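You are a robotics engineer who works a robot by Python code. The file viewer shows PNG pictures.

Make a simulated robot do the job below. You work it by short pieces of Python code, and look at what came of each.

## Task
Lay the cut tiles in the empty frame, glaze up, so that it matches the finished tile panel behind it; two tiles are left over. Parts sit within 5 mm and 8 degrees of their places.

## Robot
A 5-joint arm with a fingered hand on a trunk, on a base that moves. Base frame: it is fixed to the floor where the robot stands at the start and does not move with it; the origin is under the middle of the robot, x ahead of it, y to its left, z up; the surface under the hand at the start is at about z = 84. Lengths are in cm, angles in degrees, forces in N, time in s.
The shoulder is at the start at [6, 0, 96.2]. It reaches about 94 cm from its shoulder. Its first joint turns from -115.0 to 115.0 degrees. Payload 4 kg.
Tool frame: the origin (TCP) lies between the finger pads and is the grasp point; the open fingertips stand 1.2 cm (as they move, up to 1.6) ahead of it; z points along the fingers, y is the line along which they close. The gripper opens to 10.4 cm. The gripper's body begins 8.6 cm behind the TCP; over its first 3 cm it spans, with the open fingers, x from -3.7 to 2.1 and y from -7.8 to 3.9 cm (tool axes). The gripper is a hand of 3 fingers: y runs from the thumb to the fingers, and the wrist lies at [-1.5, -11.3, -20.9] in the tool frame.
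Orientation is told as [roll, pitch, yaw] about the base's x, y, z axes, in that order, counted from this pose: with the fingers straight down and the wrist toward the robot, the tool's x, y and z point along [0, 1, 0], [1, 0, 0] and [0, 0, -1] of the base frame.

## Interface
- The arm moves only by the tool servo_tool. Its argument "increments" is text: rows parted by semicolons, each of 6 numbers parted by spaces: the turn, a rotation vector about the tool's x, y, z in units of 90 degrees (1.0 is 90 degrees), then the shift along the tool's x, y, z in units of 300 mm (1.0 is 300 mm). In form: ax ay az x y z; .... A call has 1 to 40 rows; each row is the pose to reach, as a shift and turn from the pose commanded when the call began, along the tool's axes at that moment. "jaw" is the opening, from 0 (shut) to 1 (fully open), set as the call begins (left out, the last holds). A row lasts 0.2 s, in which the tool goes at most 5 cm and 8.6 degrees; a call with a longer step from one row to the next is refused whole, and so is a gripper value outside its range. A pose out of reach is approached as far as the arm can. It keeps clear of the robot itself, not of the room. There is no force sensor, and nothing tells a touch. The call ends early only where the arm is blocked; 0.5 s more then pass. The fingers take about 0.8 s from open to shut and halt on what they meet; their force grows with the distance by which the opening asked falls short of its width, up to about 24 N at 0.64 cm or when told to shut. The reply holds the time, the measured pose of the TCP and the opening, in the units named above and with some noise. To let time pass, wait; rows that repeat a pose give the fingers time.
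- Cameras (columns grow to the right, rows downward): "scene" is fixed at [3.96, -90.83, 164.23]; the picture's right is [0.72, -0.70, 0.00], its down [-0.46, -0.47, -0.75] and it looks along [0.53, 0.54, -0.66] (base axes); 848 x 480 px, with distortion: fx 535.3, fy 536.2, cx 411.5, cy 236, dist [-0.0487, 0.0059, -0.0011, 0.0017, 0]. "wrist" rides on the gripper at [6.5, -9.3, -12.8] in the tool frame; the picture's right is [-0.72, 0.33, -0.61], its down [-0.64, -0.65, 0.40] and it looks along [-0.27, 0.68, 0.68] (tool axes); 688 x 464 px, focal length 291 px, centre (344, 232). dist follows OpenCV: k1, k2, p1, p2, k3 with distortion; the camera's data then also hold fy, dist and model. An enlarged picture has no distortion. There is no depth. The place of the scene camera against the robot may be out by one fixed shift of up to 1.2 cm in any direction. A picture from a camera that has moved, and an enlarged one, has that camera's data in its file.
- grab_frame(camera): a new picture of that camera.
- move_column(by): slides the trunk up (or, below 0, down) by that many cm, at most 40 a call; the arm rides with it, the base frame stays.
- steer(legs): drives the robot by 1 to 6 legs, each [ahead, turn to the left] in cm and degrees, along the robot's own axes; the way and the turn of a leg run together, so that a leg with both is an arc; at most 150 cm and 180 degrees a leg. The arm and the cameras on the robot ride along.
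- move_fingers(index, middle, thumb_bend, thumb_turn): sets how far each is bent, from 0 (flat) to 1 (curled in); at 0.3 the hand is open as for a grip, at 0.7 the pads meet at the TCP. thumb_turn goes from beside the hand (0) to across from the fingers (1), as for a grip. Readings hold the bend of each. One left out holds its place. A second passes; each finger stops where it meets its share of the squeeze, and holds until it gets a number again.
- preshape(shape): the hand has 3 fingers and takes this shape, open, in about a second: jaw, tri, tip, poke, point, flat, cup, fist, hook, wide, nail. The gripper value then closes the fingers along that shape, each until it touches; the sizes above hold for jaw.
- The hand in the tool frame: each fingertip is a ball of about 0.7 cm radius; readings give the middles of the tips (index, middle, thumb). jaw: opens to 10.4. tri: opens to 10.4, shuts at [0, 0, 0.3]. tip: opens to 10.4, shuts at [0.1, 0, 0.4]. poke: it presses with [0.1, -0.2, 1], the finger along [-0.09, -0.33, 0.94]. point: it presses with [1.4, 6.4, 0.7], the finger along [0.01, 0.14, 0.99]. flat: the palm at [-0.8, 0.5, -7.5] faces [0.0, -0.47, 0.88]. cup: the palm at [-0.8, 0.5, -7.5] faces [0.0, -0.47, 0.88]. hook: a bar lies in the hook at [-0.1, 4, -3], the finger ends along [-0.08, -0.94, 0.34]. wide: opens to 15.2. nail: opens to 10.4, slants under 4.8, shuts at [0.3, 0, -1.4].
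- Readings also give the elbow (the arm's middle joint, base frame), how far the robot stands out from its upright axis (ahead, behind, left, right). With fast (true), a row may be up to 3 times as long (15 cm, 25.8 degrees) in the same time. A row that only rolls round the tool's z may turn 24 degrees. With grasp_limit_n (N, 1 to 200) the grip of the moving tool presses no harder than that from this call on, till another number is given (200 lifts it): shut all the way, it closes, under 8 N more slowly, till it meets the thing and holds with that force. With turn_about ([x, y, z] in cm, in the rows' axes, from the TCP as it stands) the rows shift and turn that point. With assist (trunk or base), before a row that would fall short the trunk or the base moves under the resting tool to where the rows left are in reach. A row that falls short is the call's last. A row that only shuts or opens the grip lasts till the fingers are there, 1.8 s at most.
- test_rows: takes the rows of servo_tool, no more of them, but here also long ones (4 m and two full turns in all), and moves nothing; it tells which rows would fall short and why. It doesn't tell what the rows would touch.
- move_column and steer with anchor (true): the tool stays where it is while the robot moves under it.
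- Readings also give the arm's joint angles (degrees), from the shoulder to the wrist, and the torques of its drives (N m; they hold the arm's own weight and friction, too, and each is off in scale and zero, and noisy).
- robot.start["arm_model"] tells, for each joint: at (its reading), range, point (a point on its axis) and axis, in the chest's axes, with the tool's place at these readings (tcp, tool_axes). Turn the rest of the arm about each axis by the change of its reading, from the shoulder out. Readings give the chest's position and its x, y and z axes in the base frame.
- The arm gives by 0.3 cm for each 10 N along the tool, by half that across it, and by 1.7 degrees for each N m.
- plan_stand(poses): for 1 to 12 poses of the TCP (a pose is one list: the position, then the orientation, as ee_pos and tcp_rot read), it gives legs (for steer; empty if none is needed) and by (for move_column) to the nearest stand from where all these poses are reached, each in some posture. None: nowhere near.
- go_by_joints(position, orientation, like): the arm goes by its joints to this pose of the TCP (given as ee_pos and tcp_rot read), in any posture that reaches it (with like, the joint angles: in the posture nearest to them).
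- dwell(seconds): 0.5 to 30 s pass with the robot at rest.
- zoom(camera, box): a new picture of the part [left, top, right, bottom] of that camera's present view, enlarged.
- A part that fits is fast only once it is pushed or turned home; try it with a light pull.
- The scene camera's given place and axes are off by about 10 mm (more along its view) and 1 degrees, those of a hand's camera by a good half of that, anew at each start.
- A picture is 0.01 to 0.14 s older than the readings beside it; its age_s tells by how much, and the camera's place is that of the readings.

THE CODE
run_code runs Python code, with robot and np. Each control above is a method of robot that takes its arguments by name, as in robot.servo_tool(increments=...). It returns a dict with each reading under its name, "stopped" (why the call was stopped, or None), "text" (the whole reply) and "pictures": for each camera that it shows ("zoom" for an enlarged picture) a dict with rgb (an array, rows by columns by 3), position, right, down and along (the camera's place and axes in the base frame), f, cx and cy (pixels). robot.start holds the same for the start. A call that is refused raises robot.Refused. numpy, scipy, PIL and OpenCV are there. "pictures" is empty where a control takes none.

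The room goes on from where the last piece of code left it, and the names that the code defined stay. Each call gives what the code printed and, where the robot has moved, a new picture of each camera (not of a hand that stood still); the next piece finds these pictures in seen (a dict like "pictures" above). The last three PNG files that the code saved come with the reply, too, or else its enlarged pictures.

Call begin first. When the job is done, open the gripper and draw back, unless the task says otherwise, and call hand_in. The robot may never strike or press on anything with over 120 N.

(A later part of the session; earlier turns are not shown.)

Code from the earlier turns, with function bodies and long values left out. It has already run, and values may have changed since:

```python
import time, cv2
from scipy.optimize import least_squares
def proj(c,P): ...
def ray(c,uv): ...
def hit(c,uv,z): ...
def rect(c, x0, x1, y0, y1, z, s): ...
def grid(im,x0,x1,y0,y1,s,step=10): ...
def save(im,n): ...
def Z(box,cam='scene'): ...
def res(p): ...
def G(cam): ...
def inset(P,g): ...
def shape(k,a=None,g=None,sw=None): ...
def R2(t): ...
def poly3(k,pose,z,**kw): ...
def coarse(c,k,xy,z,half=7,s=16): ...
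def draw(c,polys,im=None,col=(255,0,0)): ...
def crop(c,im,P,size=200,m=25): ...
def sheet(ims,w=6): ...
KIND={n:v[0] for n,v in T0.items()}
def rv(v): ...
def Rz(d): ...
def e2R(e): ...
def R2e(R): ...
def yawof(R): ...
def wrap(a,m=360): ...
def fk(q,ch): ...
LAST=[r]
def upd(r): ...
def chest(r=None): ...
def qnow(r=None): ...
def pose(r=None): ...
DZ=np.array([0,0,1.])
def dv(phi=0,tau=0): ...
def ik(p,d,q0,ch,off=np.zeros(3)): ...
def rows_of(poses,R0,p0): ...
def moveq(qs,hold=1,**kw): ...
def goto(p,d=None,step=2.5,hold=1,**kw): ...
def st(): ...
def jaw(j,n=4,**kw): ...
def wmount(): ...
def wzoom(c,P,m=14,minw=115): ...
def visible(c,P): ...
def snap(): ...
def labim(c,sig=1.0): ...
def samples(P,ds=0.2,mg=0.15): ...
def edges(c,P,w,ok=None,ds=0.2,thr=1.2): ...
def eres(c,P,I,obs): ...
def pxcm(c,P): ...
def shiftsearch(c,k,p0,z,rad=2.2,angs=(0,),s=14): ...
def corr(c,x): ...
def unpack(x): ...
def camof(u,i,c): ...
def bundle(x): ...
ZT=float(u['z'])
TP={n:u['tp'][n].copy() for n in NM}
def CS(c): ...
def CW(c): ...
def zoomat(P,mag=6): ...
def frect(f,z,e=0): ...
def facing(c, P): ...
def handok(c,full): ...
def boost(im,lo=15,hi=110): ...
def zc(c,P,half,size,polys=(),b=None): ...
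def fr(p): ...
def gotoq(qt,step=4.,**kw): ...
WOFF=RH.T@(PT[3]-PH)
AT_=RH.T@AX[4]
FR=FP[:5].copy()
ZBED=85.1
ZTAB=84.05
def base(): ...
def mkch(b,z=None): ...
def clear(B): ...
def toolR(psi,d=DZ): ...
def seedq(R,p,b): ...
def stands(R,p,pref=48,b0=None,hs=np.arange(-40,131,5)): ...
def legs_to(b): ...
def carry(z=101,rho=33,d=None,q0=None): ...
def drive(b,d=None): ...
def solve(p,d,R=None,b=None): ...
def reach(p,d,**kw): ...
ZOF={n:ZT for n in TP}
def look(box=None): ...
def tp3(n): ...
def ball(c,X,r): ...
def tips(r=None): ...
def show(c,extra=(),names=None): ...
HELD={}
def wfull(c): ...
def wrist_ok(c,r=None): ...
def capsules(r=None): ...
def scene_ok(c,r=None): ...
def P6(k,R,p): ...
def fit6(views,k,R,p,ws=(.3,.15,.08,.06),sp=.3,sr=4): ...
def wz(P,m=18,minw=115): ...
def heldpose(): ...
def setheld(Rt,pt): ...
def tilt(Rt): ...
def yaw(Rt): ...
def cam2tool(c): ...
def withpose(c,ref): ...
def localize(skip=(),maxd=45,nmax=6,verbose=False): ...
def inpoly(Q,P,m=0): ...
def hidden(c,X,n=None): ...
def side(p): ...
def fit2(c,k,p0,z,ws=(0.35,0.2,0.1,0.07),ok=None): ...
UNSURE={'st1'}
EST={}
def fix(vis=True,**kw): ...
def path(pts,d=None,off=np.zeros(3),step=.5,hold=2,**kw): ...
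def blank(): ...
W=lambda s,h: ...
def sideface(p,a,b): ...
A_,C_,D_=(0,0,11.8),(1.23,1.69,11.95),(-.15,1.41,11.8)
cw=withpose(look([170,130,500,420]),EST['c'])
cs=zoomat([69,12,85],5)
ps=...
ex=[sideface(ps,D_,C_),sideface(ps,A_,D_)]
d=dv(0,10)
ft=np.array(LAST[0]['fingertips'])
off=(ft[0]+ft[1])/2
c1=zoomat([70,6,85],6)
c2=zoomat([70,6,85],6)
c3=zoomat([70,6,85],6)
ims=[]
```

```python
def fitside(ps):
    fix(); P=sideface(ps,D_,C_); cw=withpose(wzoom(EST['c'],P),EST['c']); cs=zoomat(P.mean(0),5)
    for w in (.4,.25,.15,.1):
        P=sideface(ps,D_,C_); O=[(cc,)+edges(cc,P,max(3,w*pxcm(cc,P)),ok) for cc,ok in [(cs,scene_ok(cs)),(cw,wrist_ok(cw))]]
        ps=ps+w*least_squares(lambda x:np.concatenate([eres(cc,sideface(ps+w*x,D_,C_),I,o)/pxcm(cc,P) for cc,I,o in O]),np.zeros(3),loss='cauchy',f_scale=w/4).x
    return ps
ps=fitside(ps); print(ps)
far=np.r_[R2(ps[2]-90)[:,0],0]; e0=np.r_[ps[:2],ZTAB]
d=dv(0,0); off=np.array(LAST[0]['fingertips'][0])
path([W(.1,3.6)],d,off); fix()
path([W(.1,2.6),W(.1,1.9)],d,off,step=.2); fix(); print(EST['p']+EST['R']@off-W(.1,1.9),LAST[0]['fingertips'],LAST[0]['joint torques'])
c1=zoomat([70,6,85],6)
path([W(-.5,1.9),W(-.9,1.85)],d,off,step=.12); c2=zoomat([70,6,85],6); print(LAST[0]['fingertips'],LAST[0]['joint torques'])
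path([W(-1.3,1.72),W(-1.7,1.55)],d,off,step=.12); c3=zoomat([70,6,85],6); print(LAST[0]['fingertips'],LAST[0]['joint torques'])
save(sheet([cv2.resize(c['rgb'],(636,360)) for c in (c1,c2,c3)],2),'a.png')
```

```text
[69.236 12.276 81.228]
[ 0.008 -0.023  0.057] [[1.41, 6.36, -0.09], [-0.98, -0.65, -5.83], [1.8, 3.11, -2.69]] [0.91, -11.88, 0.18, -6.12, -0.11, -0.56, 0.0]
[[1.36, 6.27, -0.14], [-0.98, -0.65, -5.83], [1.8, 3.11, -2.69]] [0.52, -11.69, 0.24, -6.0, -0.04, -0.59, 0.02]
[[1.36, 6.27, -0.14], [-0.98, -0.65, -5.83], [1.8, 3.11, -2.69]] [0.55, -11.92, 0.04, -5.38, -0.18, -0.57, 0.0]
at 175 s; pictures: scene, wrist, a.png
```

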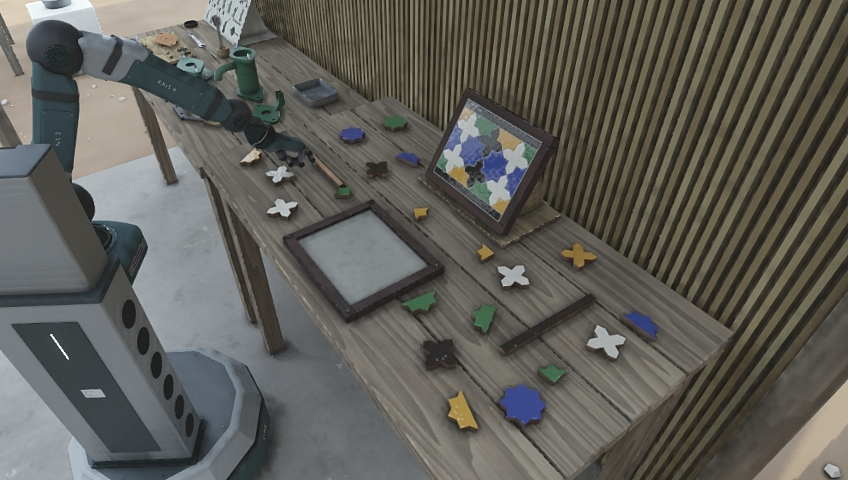

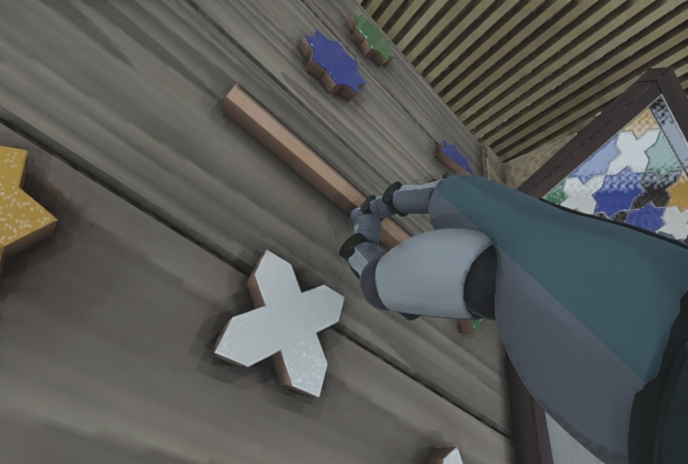

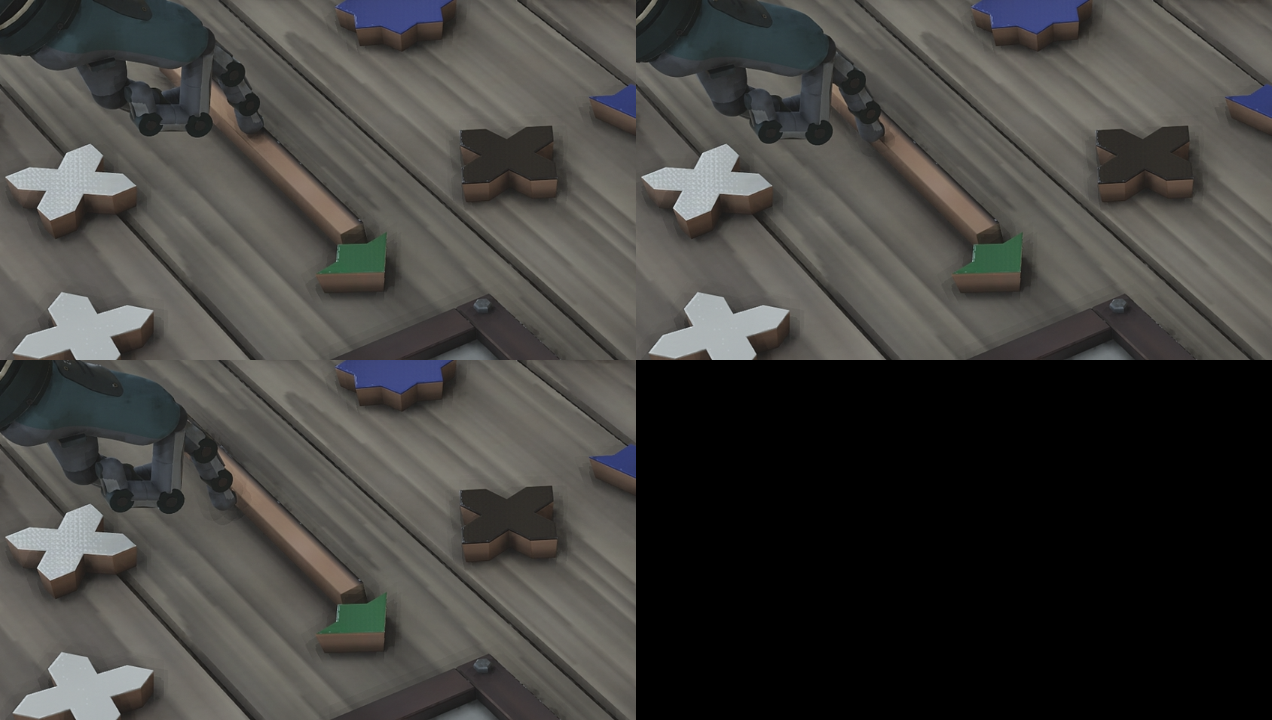

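```python
path([EST['p']+[0,0,3]],DZ,step=1)
ps=fitside(ps); print(ps)
far=np.r_[R2(ps[2]-90)[:,0],0]; e0=np.r_[ps[:2],ZTAB]
d=dv(0,0); off=np.array(LAST[0]['fingertips'][0]); print(off)
path([W(.1,3.6)],d,off); fix()
path([W(.1,2.6),W(.1,1.8)],d,off,step=.2); fix(); print(EST['p']+EST['R']@off-W(.1,1.8),LAST[0]['fingertips'],LAST[0]['joint torques'])
c1=zoomat([70,6,85],6)
path([W(-.5,1.8),W(-.9,1.75)],d,off,step=.12); c2=zoomat([70,6,85],6); print(LAST[0]['fingertips'],LAST[0]['joint torques'])
path([W(-1.3,1.62),W(-1.7,1.5)],d,off,step=.12); c3=zoomat([70,6,85],6); print(LAST[0]['fingertips'],LAST[0]['joint torques'])
save(sheet([cv2.resize(c['rgb'],(636,360)) for c in (c1,c2,c3)],2),'a.png')
```

```text
[69.236 12.266 81.289]
[ 1.36  6.27 -0.14]
[ 0.083 -0.043  0.392] [[1.37, 6.22, 0.04], [-0.98, -0.65, -5.83], [1.8, 3.11, -2.69]] [0.62, -9.76, 0.09, -4.43, -0.09, 0.0, -0.1]
[[1.42, 6.14, 0.01], [-0.98, -0.65, -5.83], [1.8, 3.11, -2.69]] [0.67, -11.72, -0.08, -6.04, -0.08, -0.59, 0.01]
[[1.35, 6.3, -0.04], [-0.98, -0.65, -5.83], [1.8, 3.11, -2.69]] [0.21, -11.49, 0.22, -5.88, -0.1, -0.53, 0.01]
at 186 s; pictures: scene, wrist, a.png
```

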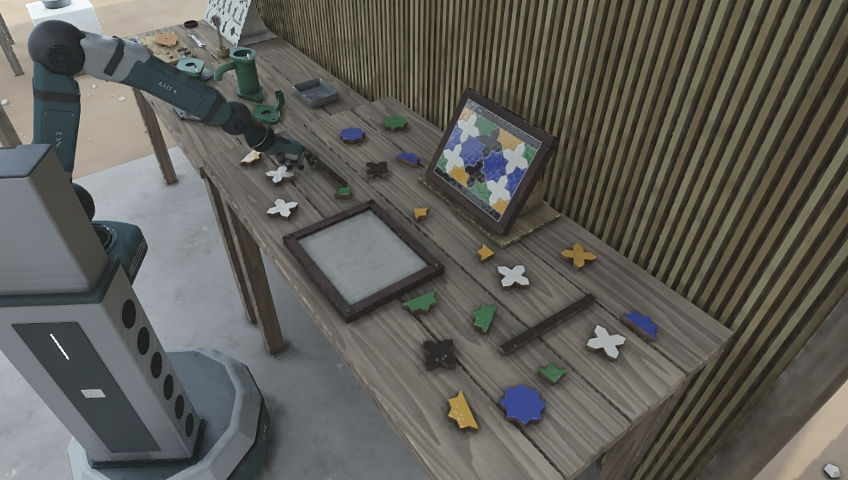

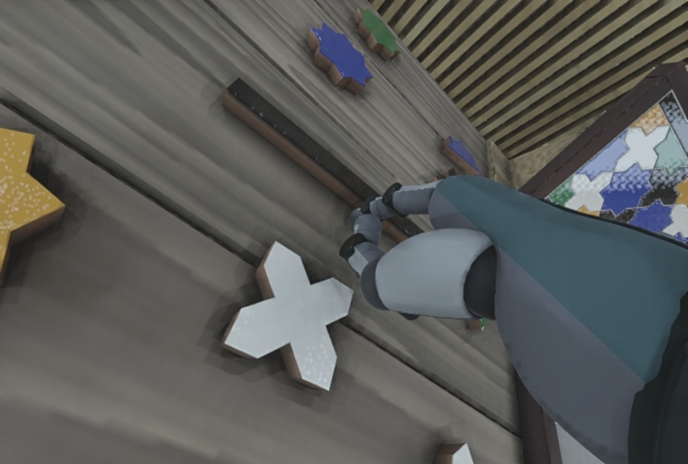

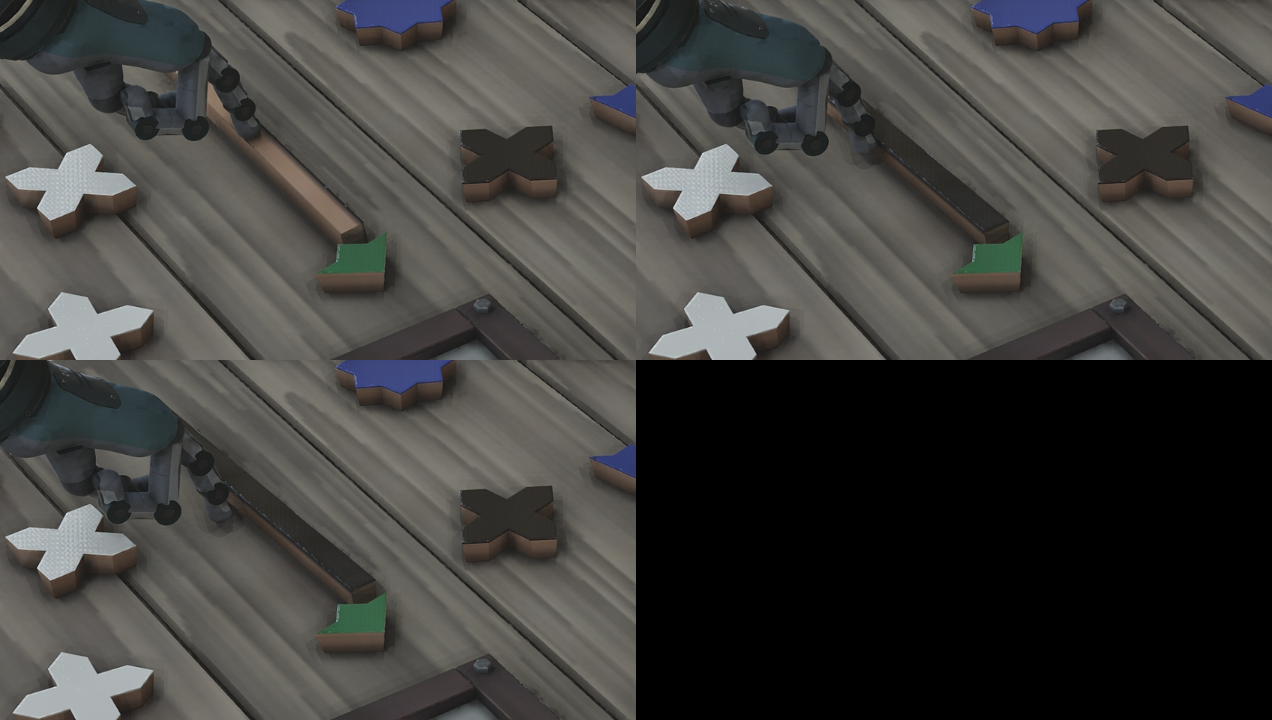

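```python
path([EST['p']+[-.3,0,6]],DZ,step=1)
upd(robot.preshape(shape='jaw')); jaw(0.33,n=6)
def remeasure(n,p0=None,z=None,rad=1.5,angs=(-6,-3,0,3,6),wrist=True,scene=True):
    k=KIND[n]; p=TP[n] if p0 is None else np.array(p0,float); z=ZOF[n] if z is None else z; P=poly3(k,p,z); V=[]
    if scene: cs=zoomat(P.mean(0),6 if k!='strip' else 4.5); V.append((cs,scene_ok(cs)))
    if wrist: cw=withpose(wzoom(EST['c'],P,25),EST['c']); V.append((cw,wrist_ok(cw)))
    if rad:
        I,Tt=samples(P); X=P[I]+(np.roll(P,-1,0)-P)[I]*Tt[:,None]
        p=shiftsearch(max(V,key=lambda v:v[1](X).mean())[0],k,p,z,rad,angs)
    for w in (.25,.12,.08):
        P=poly3(k,p,z); O=[(c,pxcm(c,P))+edges(c,P,max(2.5,w*pxcm(c,P)),ok,ds=.15) for c,ok in V]
        so=least_squares(lambda x:np.concatenate([eres(c,poly3(k,p+x*[w,w,w*15],z),I,o)/s for c,s,I,o in O]+[x*.003]),np.zeros(3),loss='cauchy',f_scale=w/4); p=p+so.x*[w,w,w*15]
    print(n,'at',p,'n',[len(o[2]) for o in O],'in %.2f'%np.mean(abs(so.fun)<.03))
    TP[n]=p; ZOF[n]=z; UNSURE.discard(n); return [v[0] for v in V]
goto([70,12,89],DZ); fix()
V=remeasure('st1',[70.5,12,77],angs=np.arange(-6,7,1.))
save(np.hstack([cv2.resize(show(V[0]),(816,464)),show(V[1])]),'a.png')
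print(R2e(EST['R']))
```

```text
st1 at [69.88  12.182 84.448] n [222, 166] in 0.61
[ -0.067   0.011 -11.925]
at 192 s; pictures: scene, wrist, a.png
```

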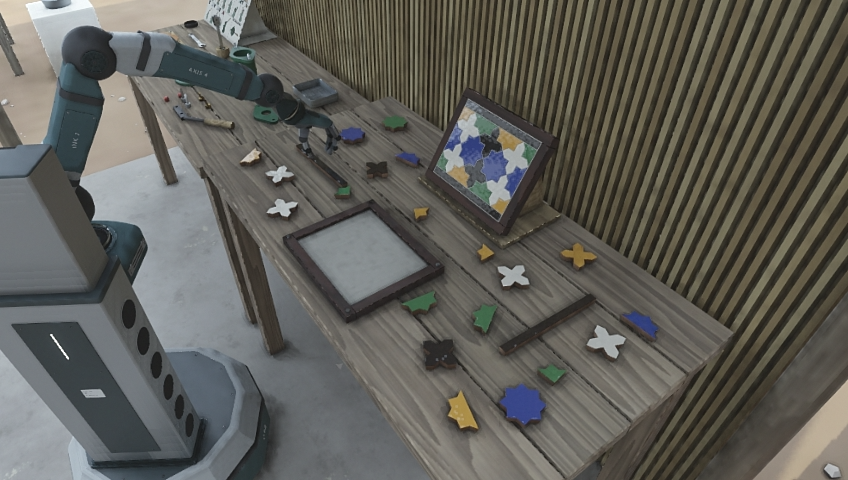

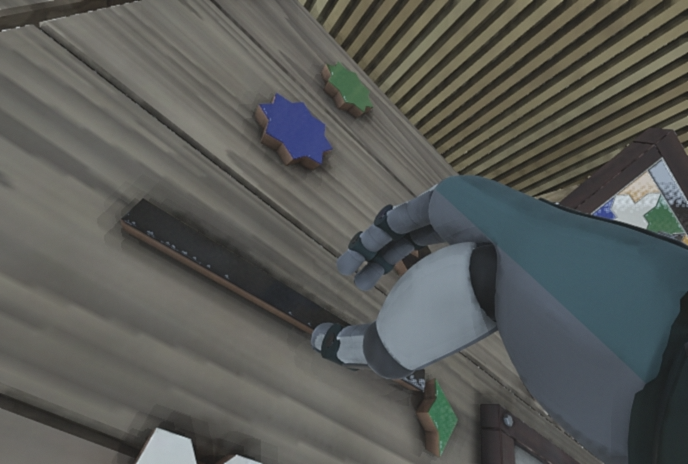

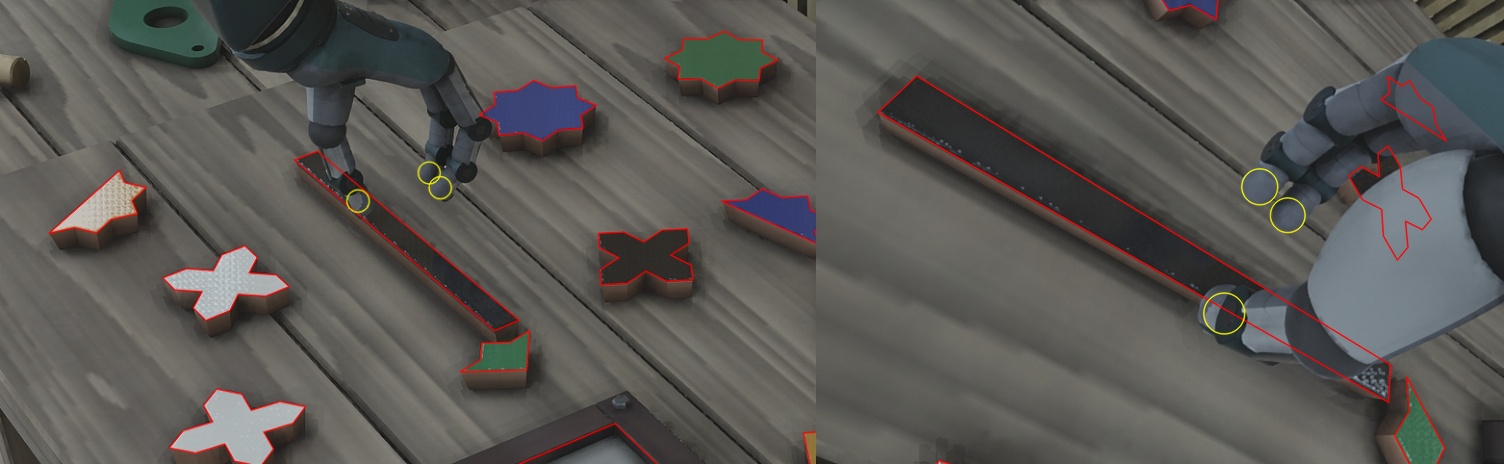

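```python
def lateral(R,p,b=None):
    b=base() if b is None else b
    W=p+R@WOFF; a=R@AT_; e=a[:2]/np.linalg.norm(a[:2]); nrm=np.array([-e[1],e[0]]); hd=R2(b[2])[:,0]
    S=b[:2]+6*hd; v=W[:2]-S
    return v@nrm, v@e, hd@nrm, hd@e
def stand_for(R,p,tol=.7,pref=48,keep=None):
    """bring the base to where the tool can take the pose R,p"""
    d=R.T@[0,0,-1.]
    for it in range(5):
        b=base(); lat,rho,hn,he=lateral(R,p); q0=np.degrees(np.arctan2(hn,he)); err=np.degrees(np.arctan2(lat,rho))
        if abs(err)<tol and 26<rho<67.5 and abs(q0)<104: break
        s=lat/hn if abs(hn)>.35 else 1e3; nb=b+np.r_[s*R2(b[2])[:,0],0]
        if abs(s)<60 and 27<rho-s*he<67 and abs(q0)<102 and clear(nb)>-1 and all(clear(b+(nb-b)*t)>-1.5 for t in (.25,.5,.75)):
            Rm,pm=pose()
            if abs(s)>5: carry(d=keep)
            elif pm[2]<90: goto([pm[0],pm[1],92])
            upd(robot.steer(legs=[[float(s),0.]]))
        else:
            o=stands(R,p,pref); assert o,'no stand'
            drive(o[0][1],keep)
    lat,rho,hn,he=lateral(R,p); print('base',base().round(1),'rho %.1f yaw err %.2f q0 %.0f'%(rho,np.degrees(np.arctan2(lat,rho)),np.degrees(np.arctan2(hn,he))))
n='st1'; Rg=toolR(TP[n][2]-90); gp=np.r_[TP[n][:2],85.5]+Rg@[.1,0,0]
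stand_for(Rg,gp); reach(gp+[0,0,2.5],DZ); fix(); path([gp+[0,0,.4]]); 
for z in [85.7,85.55,85.4,85.3,85.2,85.1]:
    path([np.r_[gp[:2],z]]); e=EST['p'].copy(); c,x,names=localize(skip=['st1']); print(z,cam2tool(c)[1],LAST[0]['joint torques'][5],LAST[0]['joint torques'][3],[t[2] for t in LAST[0]['fingertips']])
    if LAST[0]['joint torques'][5]>-.35: break
save(zoomat(gp,6)['rgb'],'a.png')
```

```text
base [ 2.7 12.4 49.6] rho 52.1 yaw err -0.04 q0 55
85.7 [69.995 12.368 85.675] -0.65 -6.12 [0.35, 0.48, 0.32]
85.55 [70.006 12.351 85.532] -0.63 -6.23 [0.35, 0.48, 0.32]
85.4 [70.007 12.36  85.409] -0.59 -6.12 [0.35, 0.48, 0.32]
85.3 [69.938 12.293 85.295] -0.61 -6.15 [0.35, 0.48, 0.32]
85.2 [69.947 12.276 85.213] -0.6 -5.86 [0.35, 0.48, 0.32]
85.1 [69.999 12.341 85.188] -0.4 -5.22 [0.35, 0.48, 0.24]
at 206 s; pictures: scene, wrist, a.png
```

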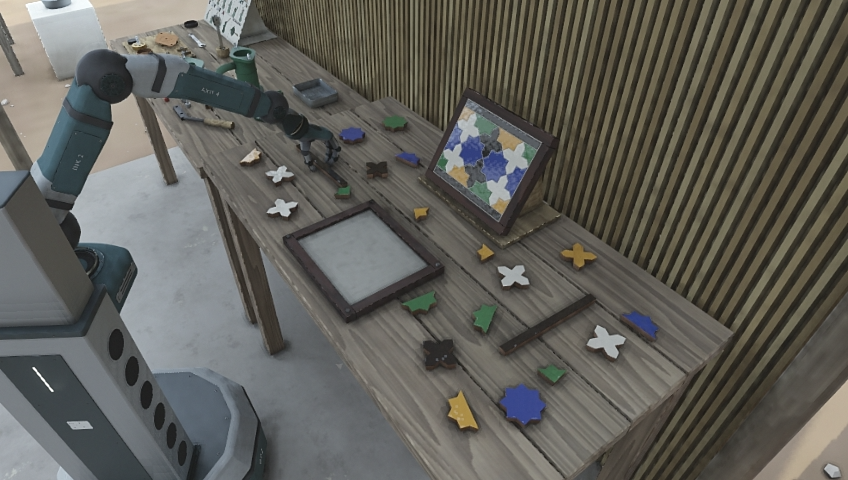

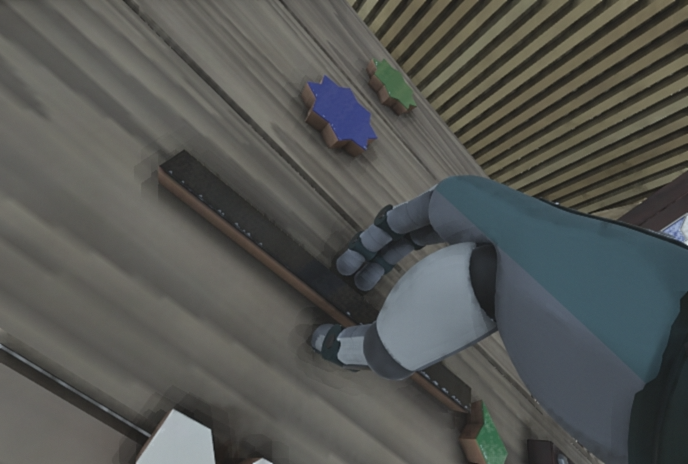

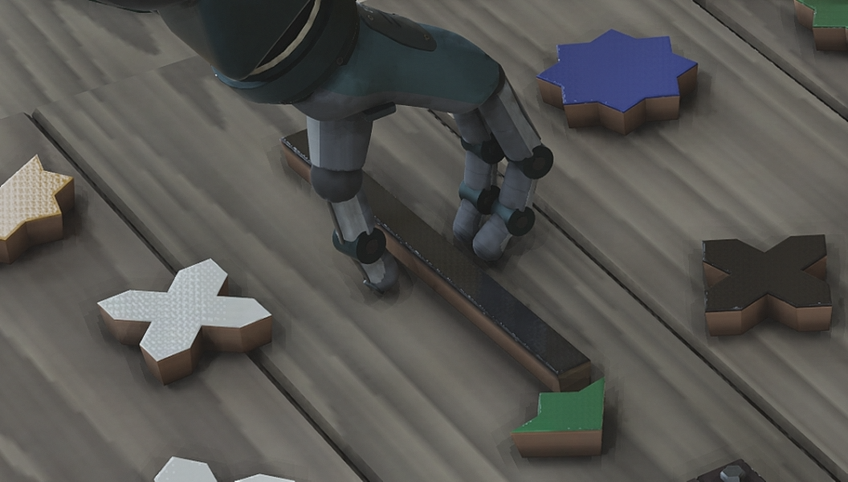

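```python
EST['p']=np.array([70.0,12.34,85.12]); path([np.r_[gp[:2],85.35]]); fix(skip=['st1']); print(EST['p'])
r=jaw(0,n=3,grasp_limit_n=6); print(r['time'],r['finger_gap'],r['fingertips'])
c1=look([150,130,500,430])
upd(robot.dwell(seconds=2)); print(LAST[0]['finger_gap'],LAST[0]['fingertips'])
c2=look([150,130,500,430])
save(np.hstack([show(c1),show(c2)]),'a.png')
```

```text
[69.84  12.312 85.275]
208.1 1.09 [[0.6, 1.23, 0.37], [-1.03, 1.24, 0.37], [-0.04, -1.5, 0.3]]
1.1 [[0.6, 1.23, 0.37], [-1.03, 1.24, 0.37], [-0.04, -1.5, 0.3]]
at 210 s; pictures: scene, wrist, a.png
```

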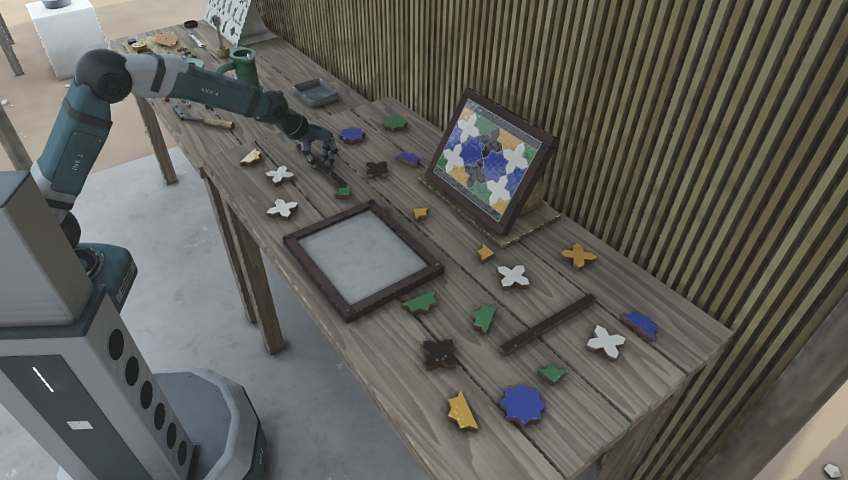

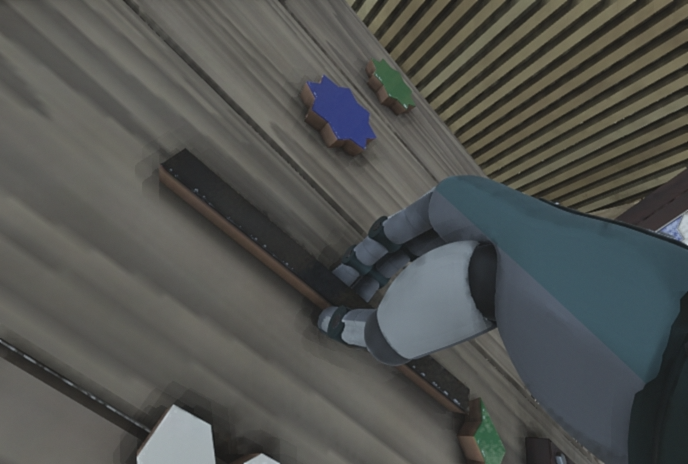

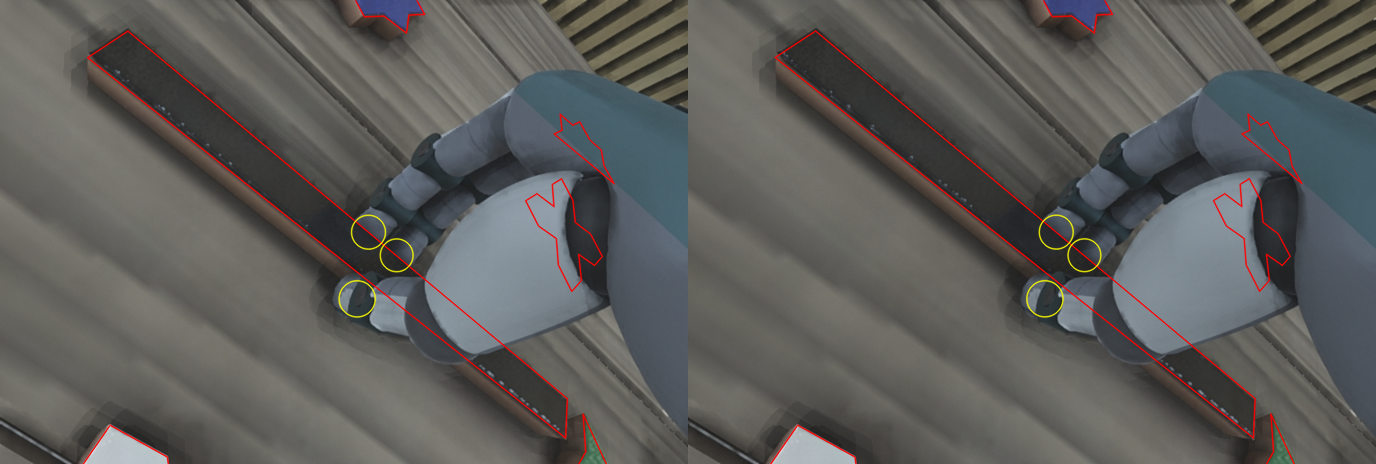

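```python
def heldpose():
    R,p=EST['R'],EST['p']; return R@HELD['R'],p+R@HELD['p']
def setheld(Rt,pt):
    R,p=EST['R'],EST['p']; HELD['R']=R.T@Rt; HELD['p']=R.T@(pt-p)
def seeheld(ws=(.4,.2,.1,.07),scene=False,**kw):
    """localise the hand, then fit the held tile; returns its pose in the room"""
    fix(); k=KIND[HELD['n']]; Rt,pt=heldpose(); P=P6(k,Rt,pt)
    c=withpose(wzoom(EST['c'],P,20),EST['c']); V=[(c,wrist_ok(c))]
    if scene: cs=zoomat(P.mean(0),6 if k!='strip' else 4.5); V.append((cs,scene_ok(cs)))
    R1,p1,x,info=fit6(V,k,Rt,pt,ws=ws,**kw); setheld(R1,p1); EST['V']=[v[0] for v in V]
    print('held',HELD['n'],'p',p1,'yaw %.2f tilt %.2f'%(yaw(R1),tilt(R1)),'moved',x.round(2),info,len(EST['names']))
    return R1,p1
def pic(name='a.png'):
    ex=[P6(KIND[HELD['n']],*heldpose())] if HELD else []
    save(np.hstack([cv2.resize(show(c,ex),(int(c['rgb'].shape[1]*464/c['rgb'].shape[0]),464)) for c in EST['V']]),name)
fix(skip=['st1']); HELD['n']='st1'; setheld(Rz(TP['st1'][2]),np.r_[TP['st1'][:2],ZT]); seeheld()
path([EST['p']+[0,0,2.5]],step=.5); seeheld(scene=True); print(LAST[0]['finger_gap'])
upd(robot.dwell(seconds=5)); seeheld(scene=True); pic()
```

```text
held st1 p [69.894 12.272 85.279] yaw 83.38 tilt 4.24 moved [ 0.01  0.09 -0.14 -1.05 -4.1  -1.06] n [144] in 0.81 4
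held st1 p [69.858 12.307 87.748] yaw 82.95 tilt 5.23 moved [-0.02 -0.01 -0.01  1.83 -1.08 -0.39] n [147, 126] in 0.81 4
1.12
held st1 p [69.874 12.285 87.778] yaw 83.15 tilt 3.86 moved [ 0.02 -0.02  0.04  0.41  1.51  0.23] n [146, 126] in 0.76 4
at 217 s; pictures: scene, wrist, a.png
```

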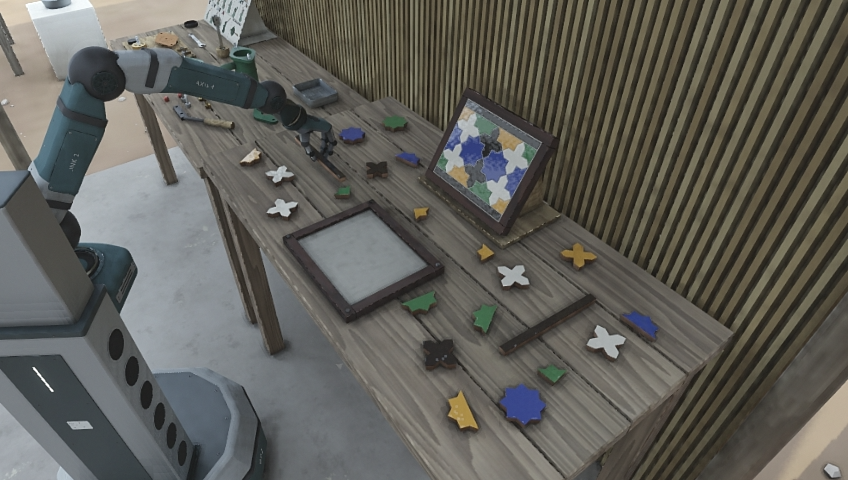

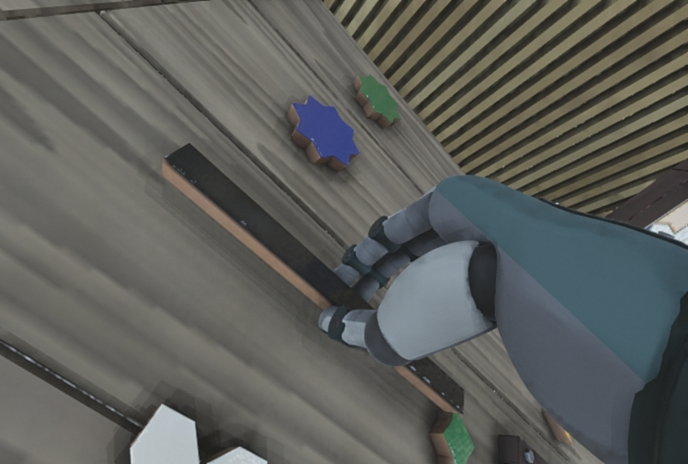

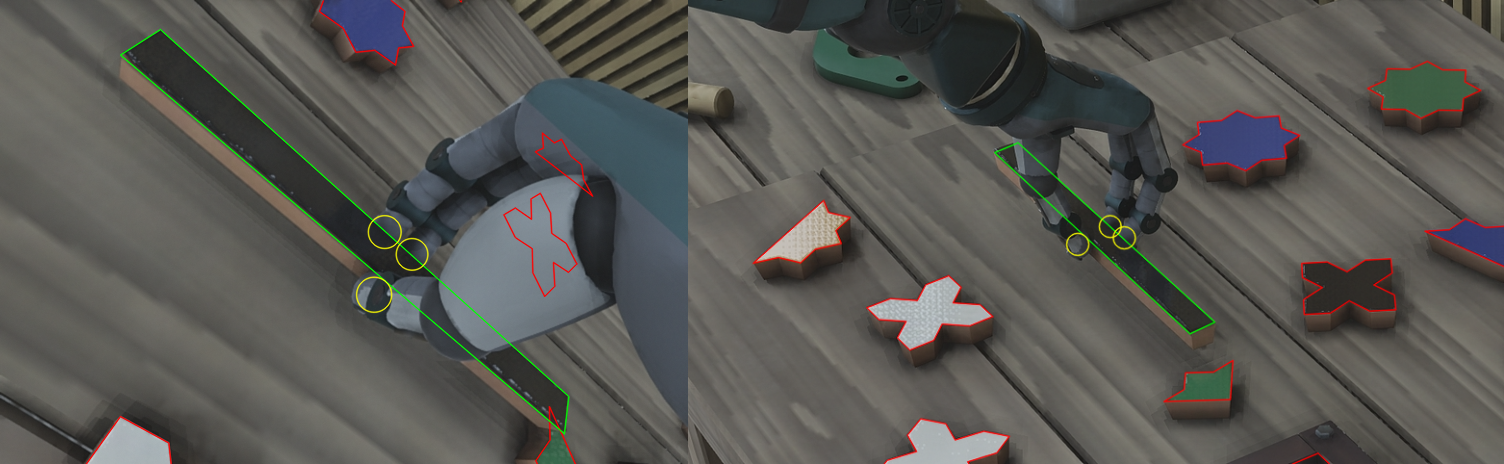

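```python
def F2W(U,V,t=0): return np.r_[FR[:2]+R2(FR[2])@[U,V],FR[2]+t]
def W2F(p): return np.r_[R2(FR[2]).T@(np.asarray(p[:2])-FR[:2]),wrap(p[2]-FR[2])]
ZF=ZBED+ZT-ZTAB
SYM=dict(star=45,cross=90,strip=180,half=360,quart=360)
def tooltarget(tp,z):
    R=Rz(tp[2])@HELD['R'].T; return R,np.r_[tp[:2],z]-R@HELD['p']
def aim(tp,z,wv=.6):
    """best reachable tool pose that brings the held tile to tp at height z"""
    k=KIND[HELD['n']]; ch=chest(); q0=qnow(); R0,p0=fk(q0,ch); dR=EST['R']@R0.T; dp=EST['p']-p0
    Q=P6(k,HELD['R'],HELD['p']); T=poly3(k,tp,z); hR=HELD['R']
    def f(q):
        R,p=fk(q,ch); R=dR@R; e=Q@R.T+p+dp-T; ez=e[:,2].mean(); e[:,2]=(e[:,2]-ez)*wv
        return np.r_[e.ravel(),ez*10,((R@hR)[:2,2])*5]
    q=least_squares(f,q0).x; R,p=fk(q,ch); R=dR@R; return R,p+dp
def moveheld(tp,z,step=.5,**kw):
    R,p=aim(tp,z,**kw); path([p],R.T@[0,0,-1.],step=step)
def rep(tp):
    Rt,pt=heldpose(); k=KIND[HELD['n']]; e=P6(k,Rt,pt)-poly3(k,tp,pt[2])
    print('   off: xy',e[:,:2].mean(0).round(2),'yaw %.2f'%wrap(yaw(Rt)-tp[2]),'max %.2f'%np.linalg.norm(e[:,:2],axis=1).max(),'dz range %.2f'%np.ptp(e[:,2]),'z %.2f'%P6(k,Rt,pt)[:,2].mean())
    return np.linalg.norm(e[:,:2],axis=1).max()
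# the roll about a strip's long axis cannot be seen well: take it as nil
Rt,pt=heldpose(); x=Rt[:,0]; y=np.cross(DZ,x); y/=np.linalg.norm(y); setheld(np.array([x,y,np.cross(x,y)]).T,pt)
tp=F2W(0,6.7,180); R,p=tooltarget(tp,ZF); d=R.T@[0,0,-1.]
path([EST['p']+[0,0,8]],step=1.5)
stand_for(R,p,tol=.5,keep=d); reach(p+[0,0,3.5],d); seeheld(scene=True,sr=1); rep(tp); pic()
```

```text
drove [[0.0, 34.5], [-32.0, 0.0], [0.0, -34.1]] err [-0.557 -0.432 -0.88 ]
base [ -0.5 -19.6  49.2] rho 47.8 yaw err 0.24 q0 58
held st1 p [ 61.887 -23.294  89.945] yaw 81.91 tilt 2.94 moved [-0.01 -0.04  0.02  1.11 -2.84  0.24] n [125, 103] in 0.68 3
   off: xy [-0.08 -0.11] yaw 0.42 max 0.20 dz range 0.64 z 89.95
at 230 s; pictures: scene, wrist, a.png
```

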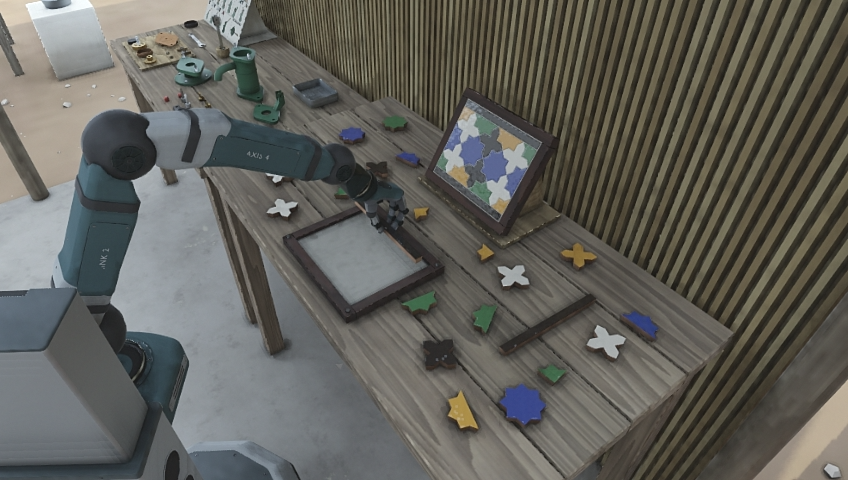

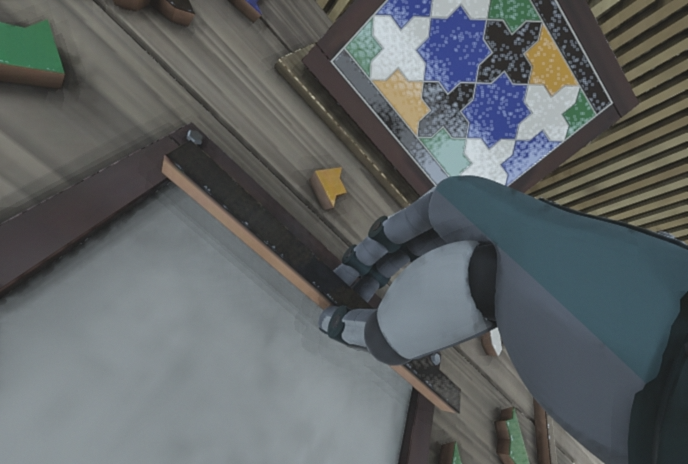

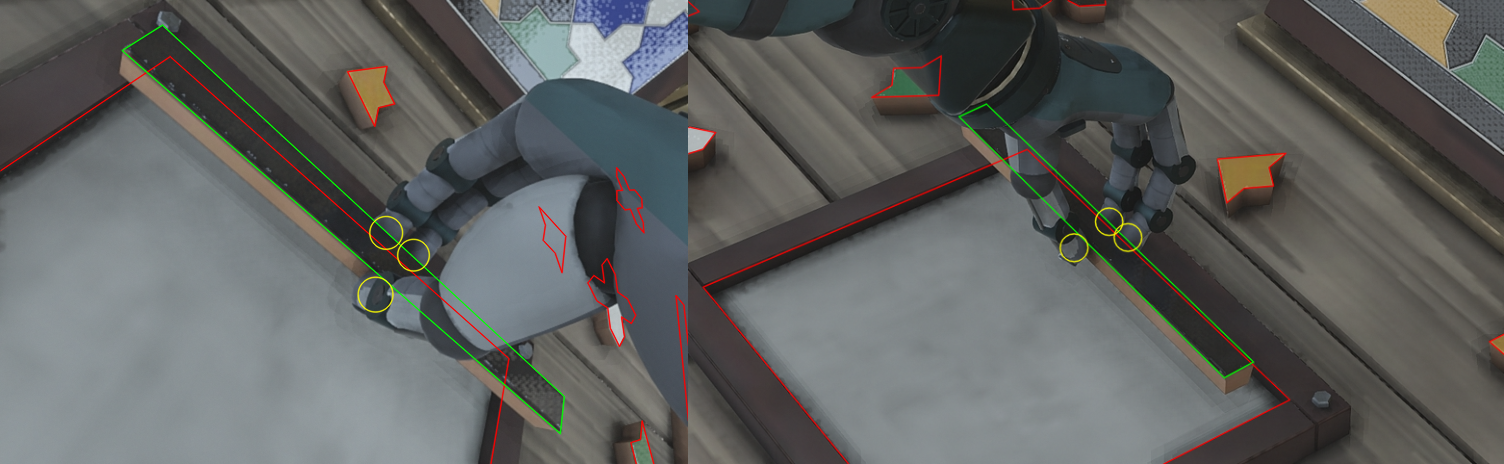

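```python
_seeheld=seeheld
def seeheld(**kw):
    Rt,pt=_seeheld(**kw)
    if KIND[HELD['n']]=='strip':
        x=Rt[:,0]; y=np.cross(DZ,x); y/=np.linalg.norm(y); Rt=np.array([x,y,np.cross(x,y)]).T; setheld(Rt,pt)
    return Rt,pt
def tq(): return LAST[0]['joint torques'][5]
seeheld(scene=True,sr=1)
moveheld(tp,ZF+1.3,wv=1); seeheld(scene=True,sr=1); rep(tp); print(tq())
moveheld(tp,ZF+.5,step=.2,wv=1); seeheld(scene=True,sr=1); rep(tp); print(tq()); pic()
```

```text
held st1 p [ 61.905 -23.287  89.923] yaw 81.90 tilt 3.73 moved [ 0.02  0.01 -0.02 -0.13 -0.85 -0.03] n [125, 94] in 0.71 3
held st1 p [ 61.868 -23.344  87.869] yaw 82.22 tilt 3.41 moved [ 0.01 -0.01  0.02 -0.28 -3.01 -0.04] n [127, 114] in 0.66 3
   off: xy [-0.1  -0.15] yaw 0.76 max 0.29 dz range 0.53 z 87.87
-0.68
held st1 p [ 62.058 -23.174  86.919] yaw 82.35 tilt 3.47 moved [ 0.04  0.02 -0.05 -0.72 -2.91 -0.14] n [135, 113] in 0.78 2
   off: xy [0.09 0.02] yaw 0.88 max 0.28 dz range 0.41 z 86.92
-0.83
at 233 s; pictures: scene, wrist, a.png
```

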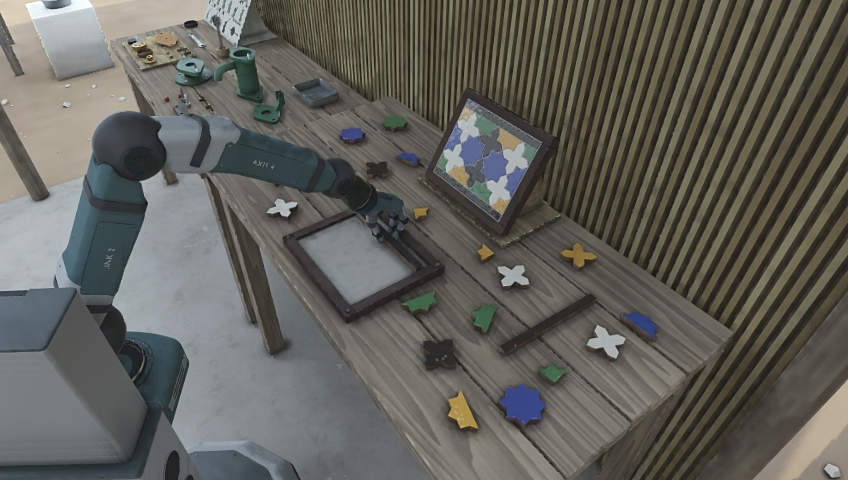

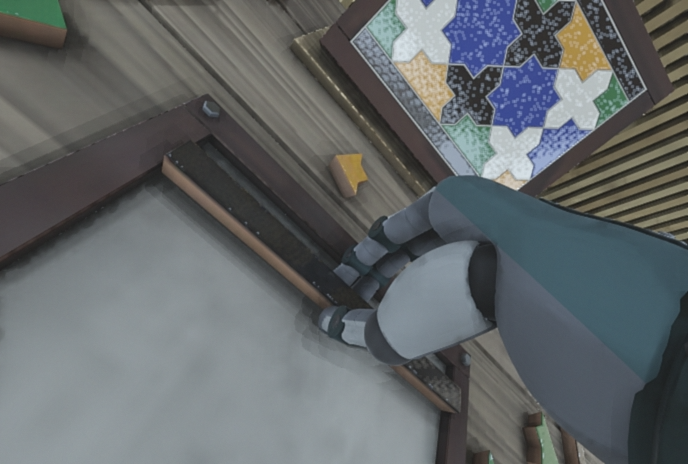

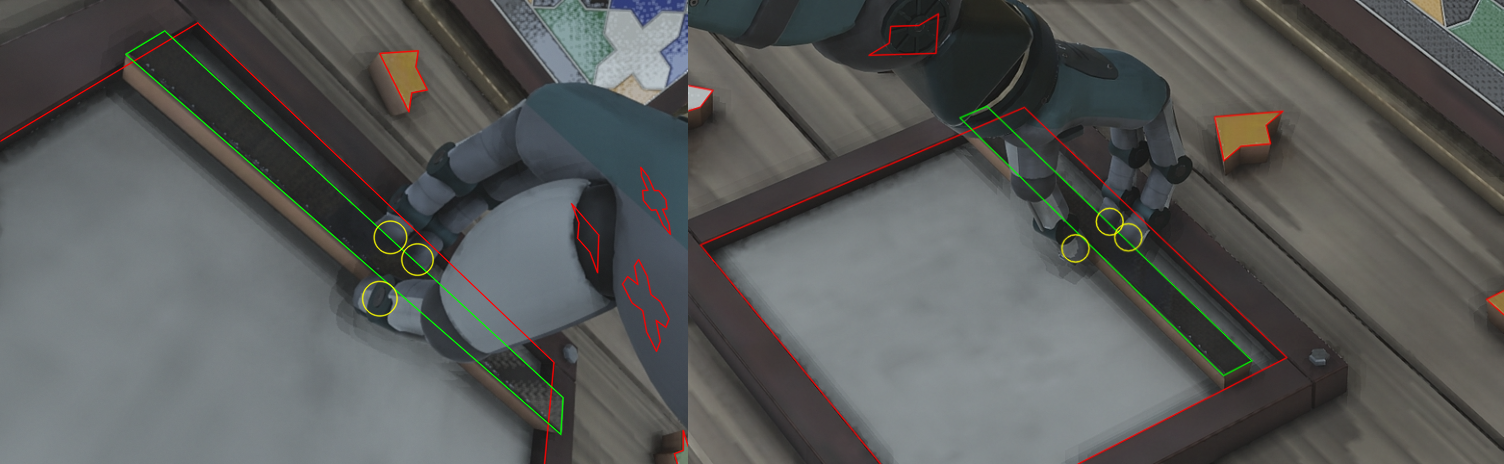

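```python
for i in range(7):
    path([EST['p']+[0,0,-.13]]); cmd=EST['p'].copy(); c,x,nm=localize(); print(cmd,cam2tool(c)[1],LAST[0]['joint torques'][3],tq())
    if tq()>-.5: break
seeheld(scene=True,sr=1); rep(tp)
jaw(0.24,n=4); print(LAST[0]['fingertips'])
Rt,pt=heldpose(); HELD.clear(); UNSURE.add('st1')
path([EST['p']+[0,0,4]],step=.7); fix()
P=poly3('strip',tp,ZF); cw=withpose(wzoom(EST['c'],P,20),EST['c']); cs=zoomat(P.mean(0),4.5)
a=fit6([(cw,wrist_ok(cw)),(cs,scene_ok(cs))],'strip',Rz(yaw(Rt)),pt,sr=1); print(a[1],yaw(a[0]),a[2:]); EST['V']=[cw,cs]
TP['st1']=np.r_[a[1][:2],yaw(a[0])]; ZOF['st1']=a[1][2]; pic(); print(W2F(TP['st1']))
```

```text
[ 61.986 -23.102  86.779] [ 61.982 -23.087  86.803] -6.79 -0.82
[ 61.986 -23.102  86.649] [ 62.052 -23.096  86.623] -6.41 -0.72
[ 61.986 -23.102  86.519] [ 61.952 -23.179  86.559] -6.35 -0.78
[ 61.986 -23.102  86.389] [ 61.953 -23.14   86.439] -6.13 -0.67
[ 61.986 -23.102  86.259] [ 61.942 -23.127  86.415] -5.51 -0.38
held st1 p [ 61.928 -23.214  86.557] yaw 84.15 tilt 3.58 moved [-0.09 -0.02  0.13 -1.42 -3.28  1.77] n [140, 113] in 0.74 2
   off: xy [-0.04 -0.02] yaw 2.65 max 0.59 dz range 0.05 z 86.56
[[0.56, 1.89, 0.34], [-1.08, 1.89, 0.22], [0.03, -1.79, 0.15]]
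[ 62.026 -23.228  86.55 ] 84.11756673471372 (array([ 0.098, -0.014, -0.007, -0.632, -3.689, -0.03 ]), 'n [150, 148] in 0.88')
[   0.029    6.767 -177.38 ]
at 241 s; pictures: scene, wrist, a.png
```

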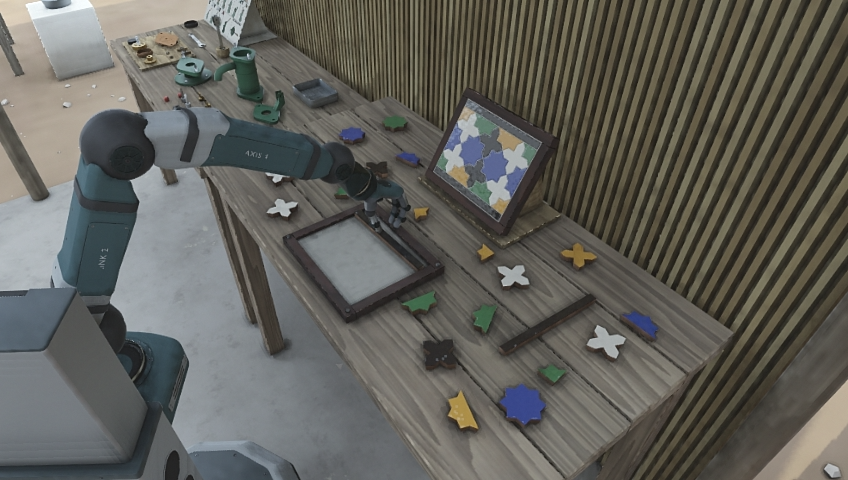

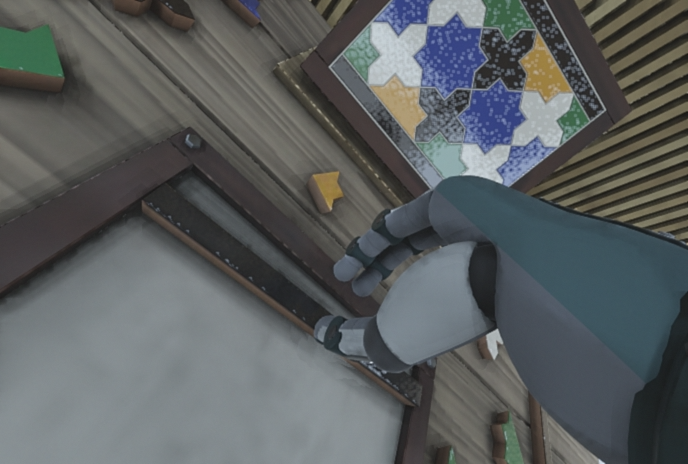

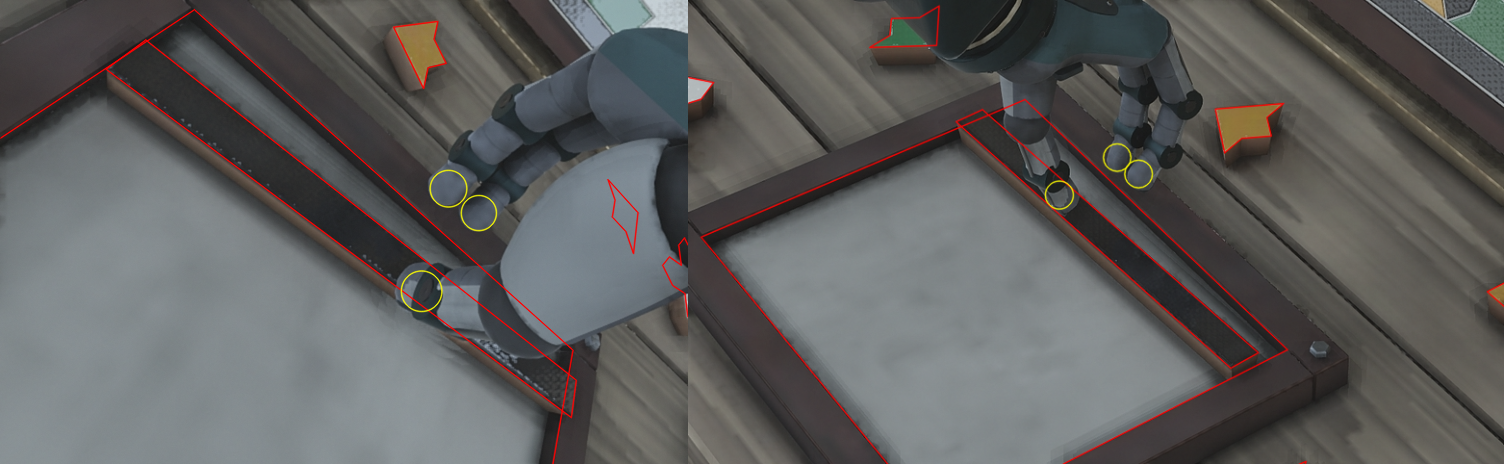

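```python
ZBED=85.17; ZF=86.53; ZOF['st1']=ZF; UNSURE.discard('st1')
DP=dv(0,-10); PK=np.array([0.08,0.5,0.45])
def poke():
    if LAST[0]['shape']!='poke':
        upd(robot.preshape(shape='poke')); upd(robot.dwell(seconds=1.5))
def push(a,b,zs=None,h=1.0,step=.12,skip=(),look_=True):
    """fingertip centre goes down at a and slides to b (room xy), h above the surface zs"""
    zs=ZBED if zs is None else zs; poke(); off=np.array(LAST[0]['fingertips'][0]); a=np.asarray(a)[:2]; b=np.asarray(b)[:2]
    x=EST['p']+EST['R']@off; top=zs+3.2
    if np.linalg.norm(x[:2]-a)>12 or np.abs(EST['p']-pose()[1]).max()>.6:
        R=toolR(np.degrees(np.arctan2(*(a-base()[:2])[::-1])),DP); reach(np.r_[a,top+1]-R@off,DP); fix(skip=skip)
    else: path([np.r_[x[:2],max(top,x[2])],np.r_[a,top]],DP,off,step=1)
    path([np.r_[a,zs+2.5]],DP,off,step=.7); fix(skip=skip)
    path([np.r_[a,zs+2.3],np.r_[a,zs+h]],DP,off,step=.3); t0=tq()
    n=np.linalg.norm(b-a); path([np.r_[b,zs+h]],DP,off,step=max(step,n/34)); t1=LAST[0]['joint torques']
    back=b+(a-b)/n*min(n,.25)
    path([np.r_[back,zs+h],np.r_[back,top+1]],DP,off,step=.4,hold=1); print('pushed; wrist torque',t0,t1[5])
poke(); print(LAST[0]['fingertips'])
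push(F2W(-.5,4.6),F2W(-.5,9.85-1.68-.7+.1),skip=['st1'])
fix(skip=['st1']); EST['V']=remeasure('st1',F2W(0,8.95,180),angs=(-1,0,1),rad=.6); print(W2F(TP['st1'])); pic()
```

```text
[[0.25, -0.08, 0.3], [-0.86, -0.34, -4.7], [0.57, -0.3, -4.11]]
pushed; wrist torque -0.64 -0.91
st1 at [ 64.138 -23.803  81.278] n [147, 141] in 0.77
[  0.286   8.941 179.78 ]
at 256 s; pictures: scene, wrist, a.png
```

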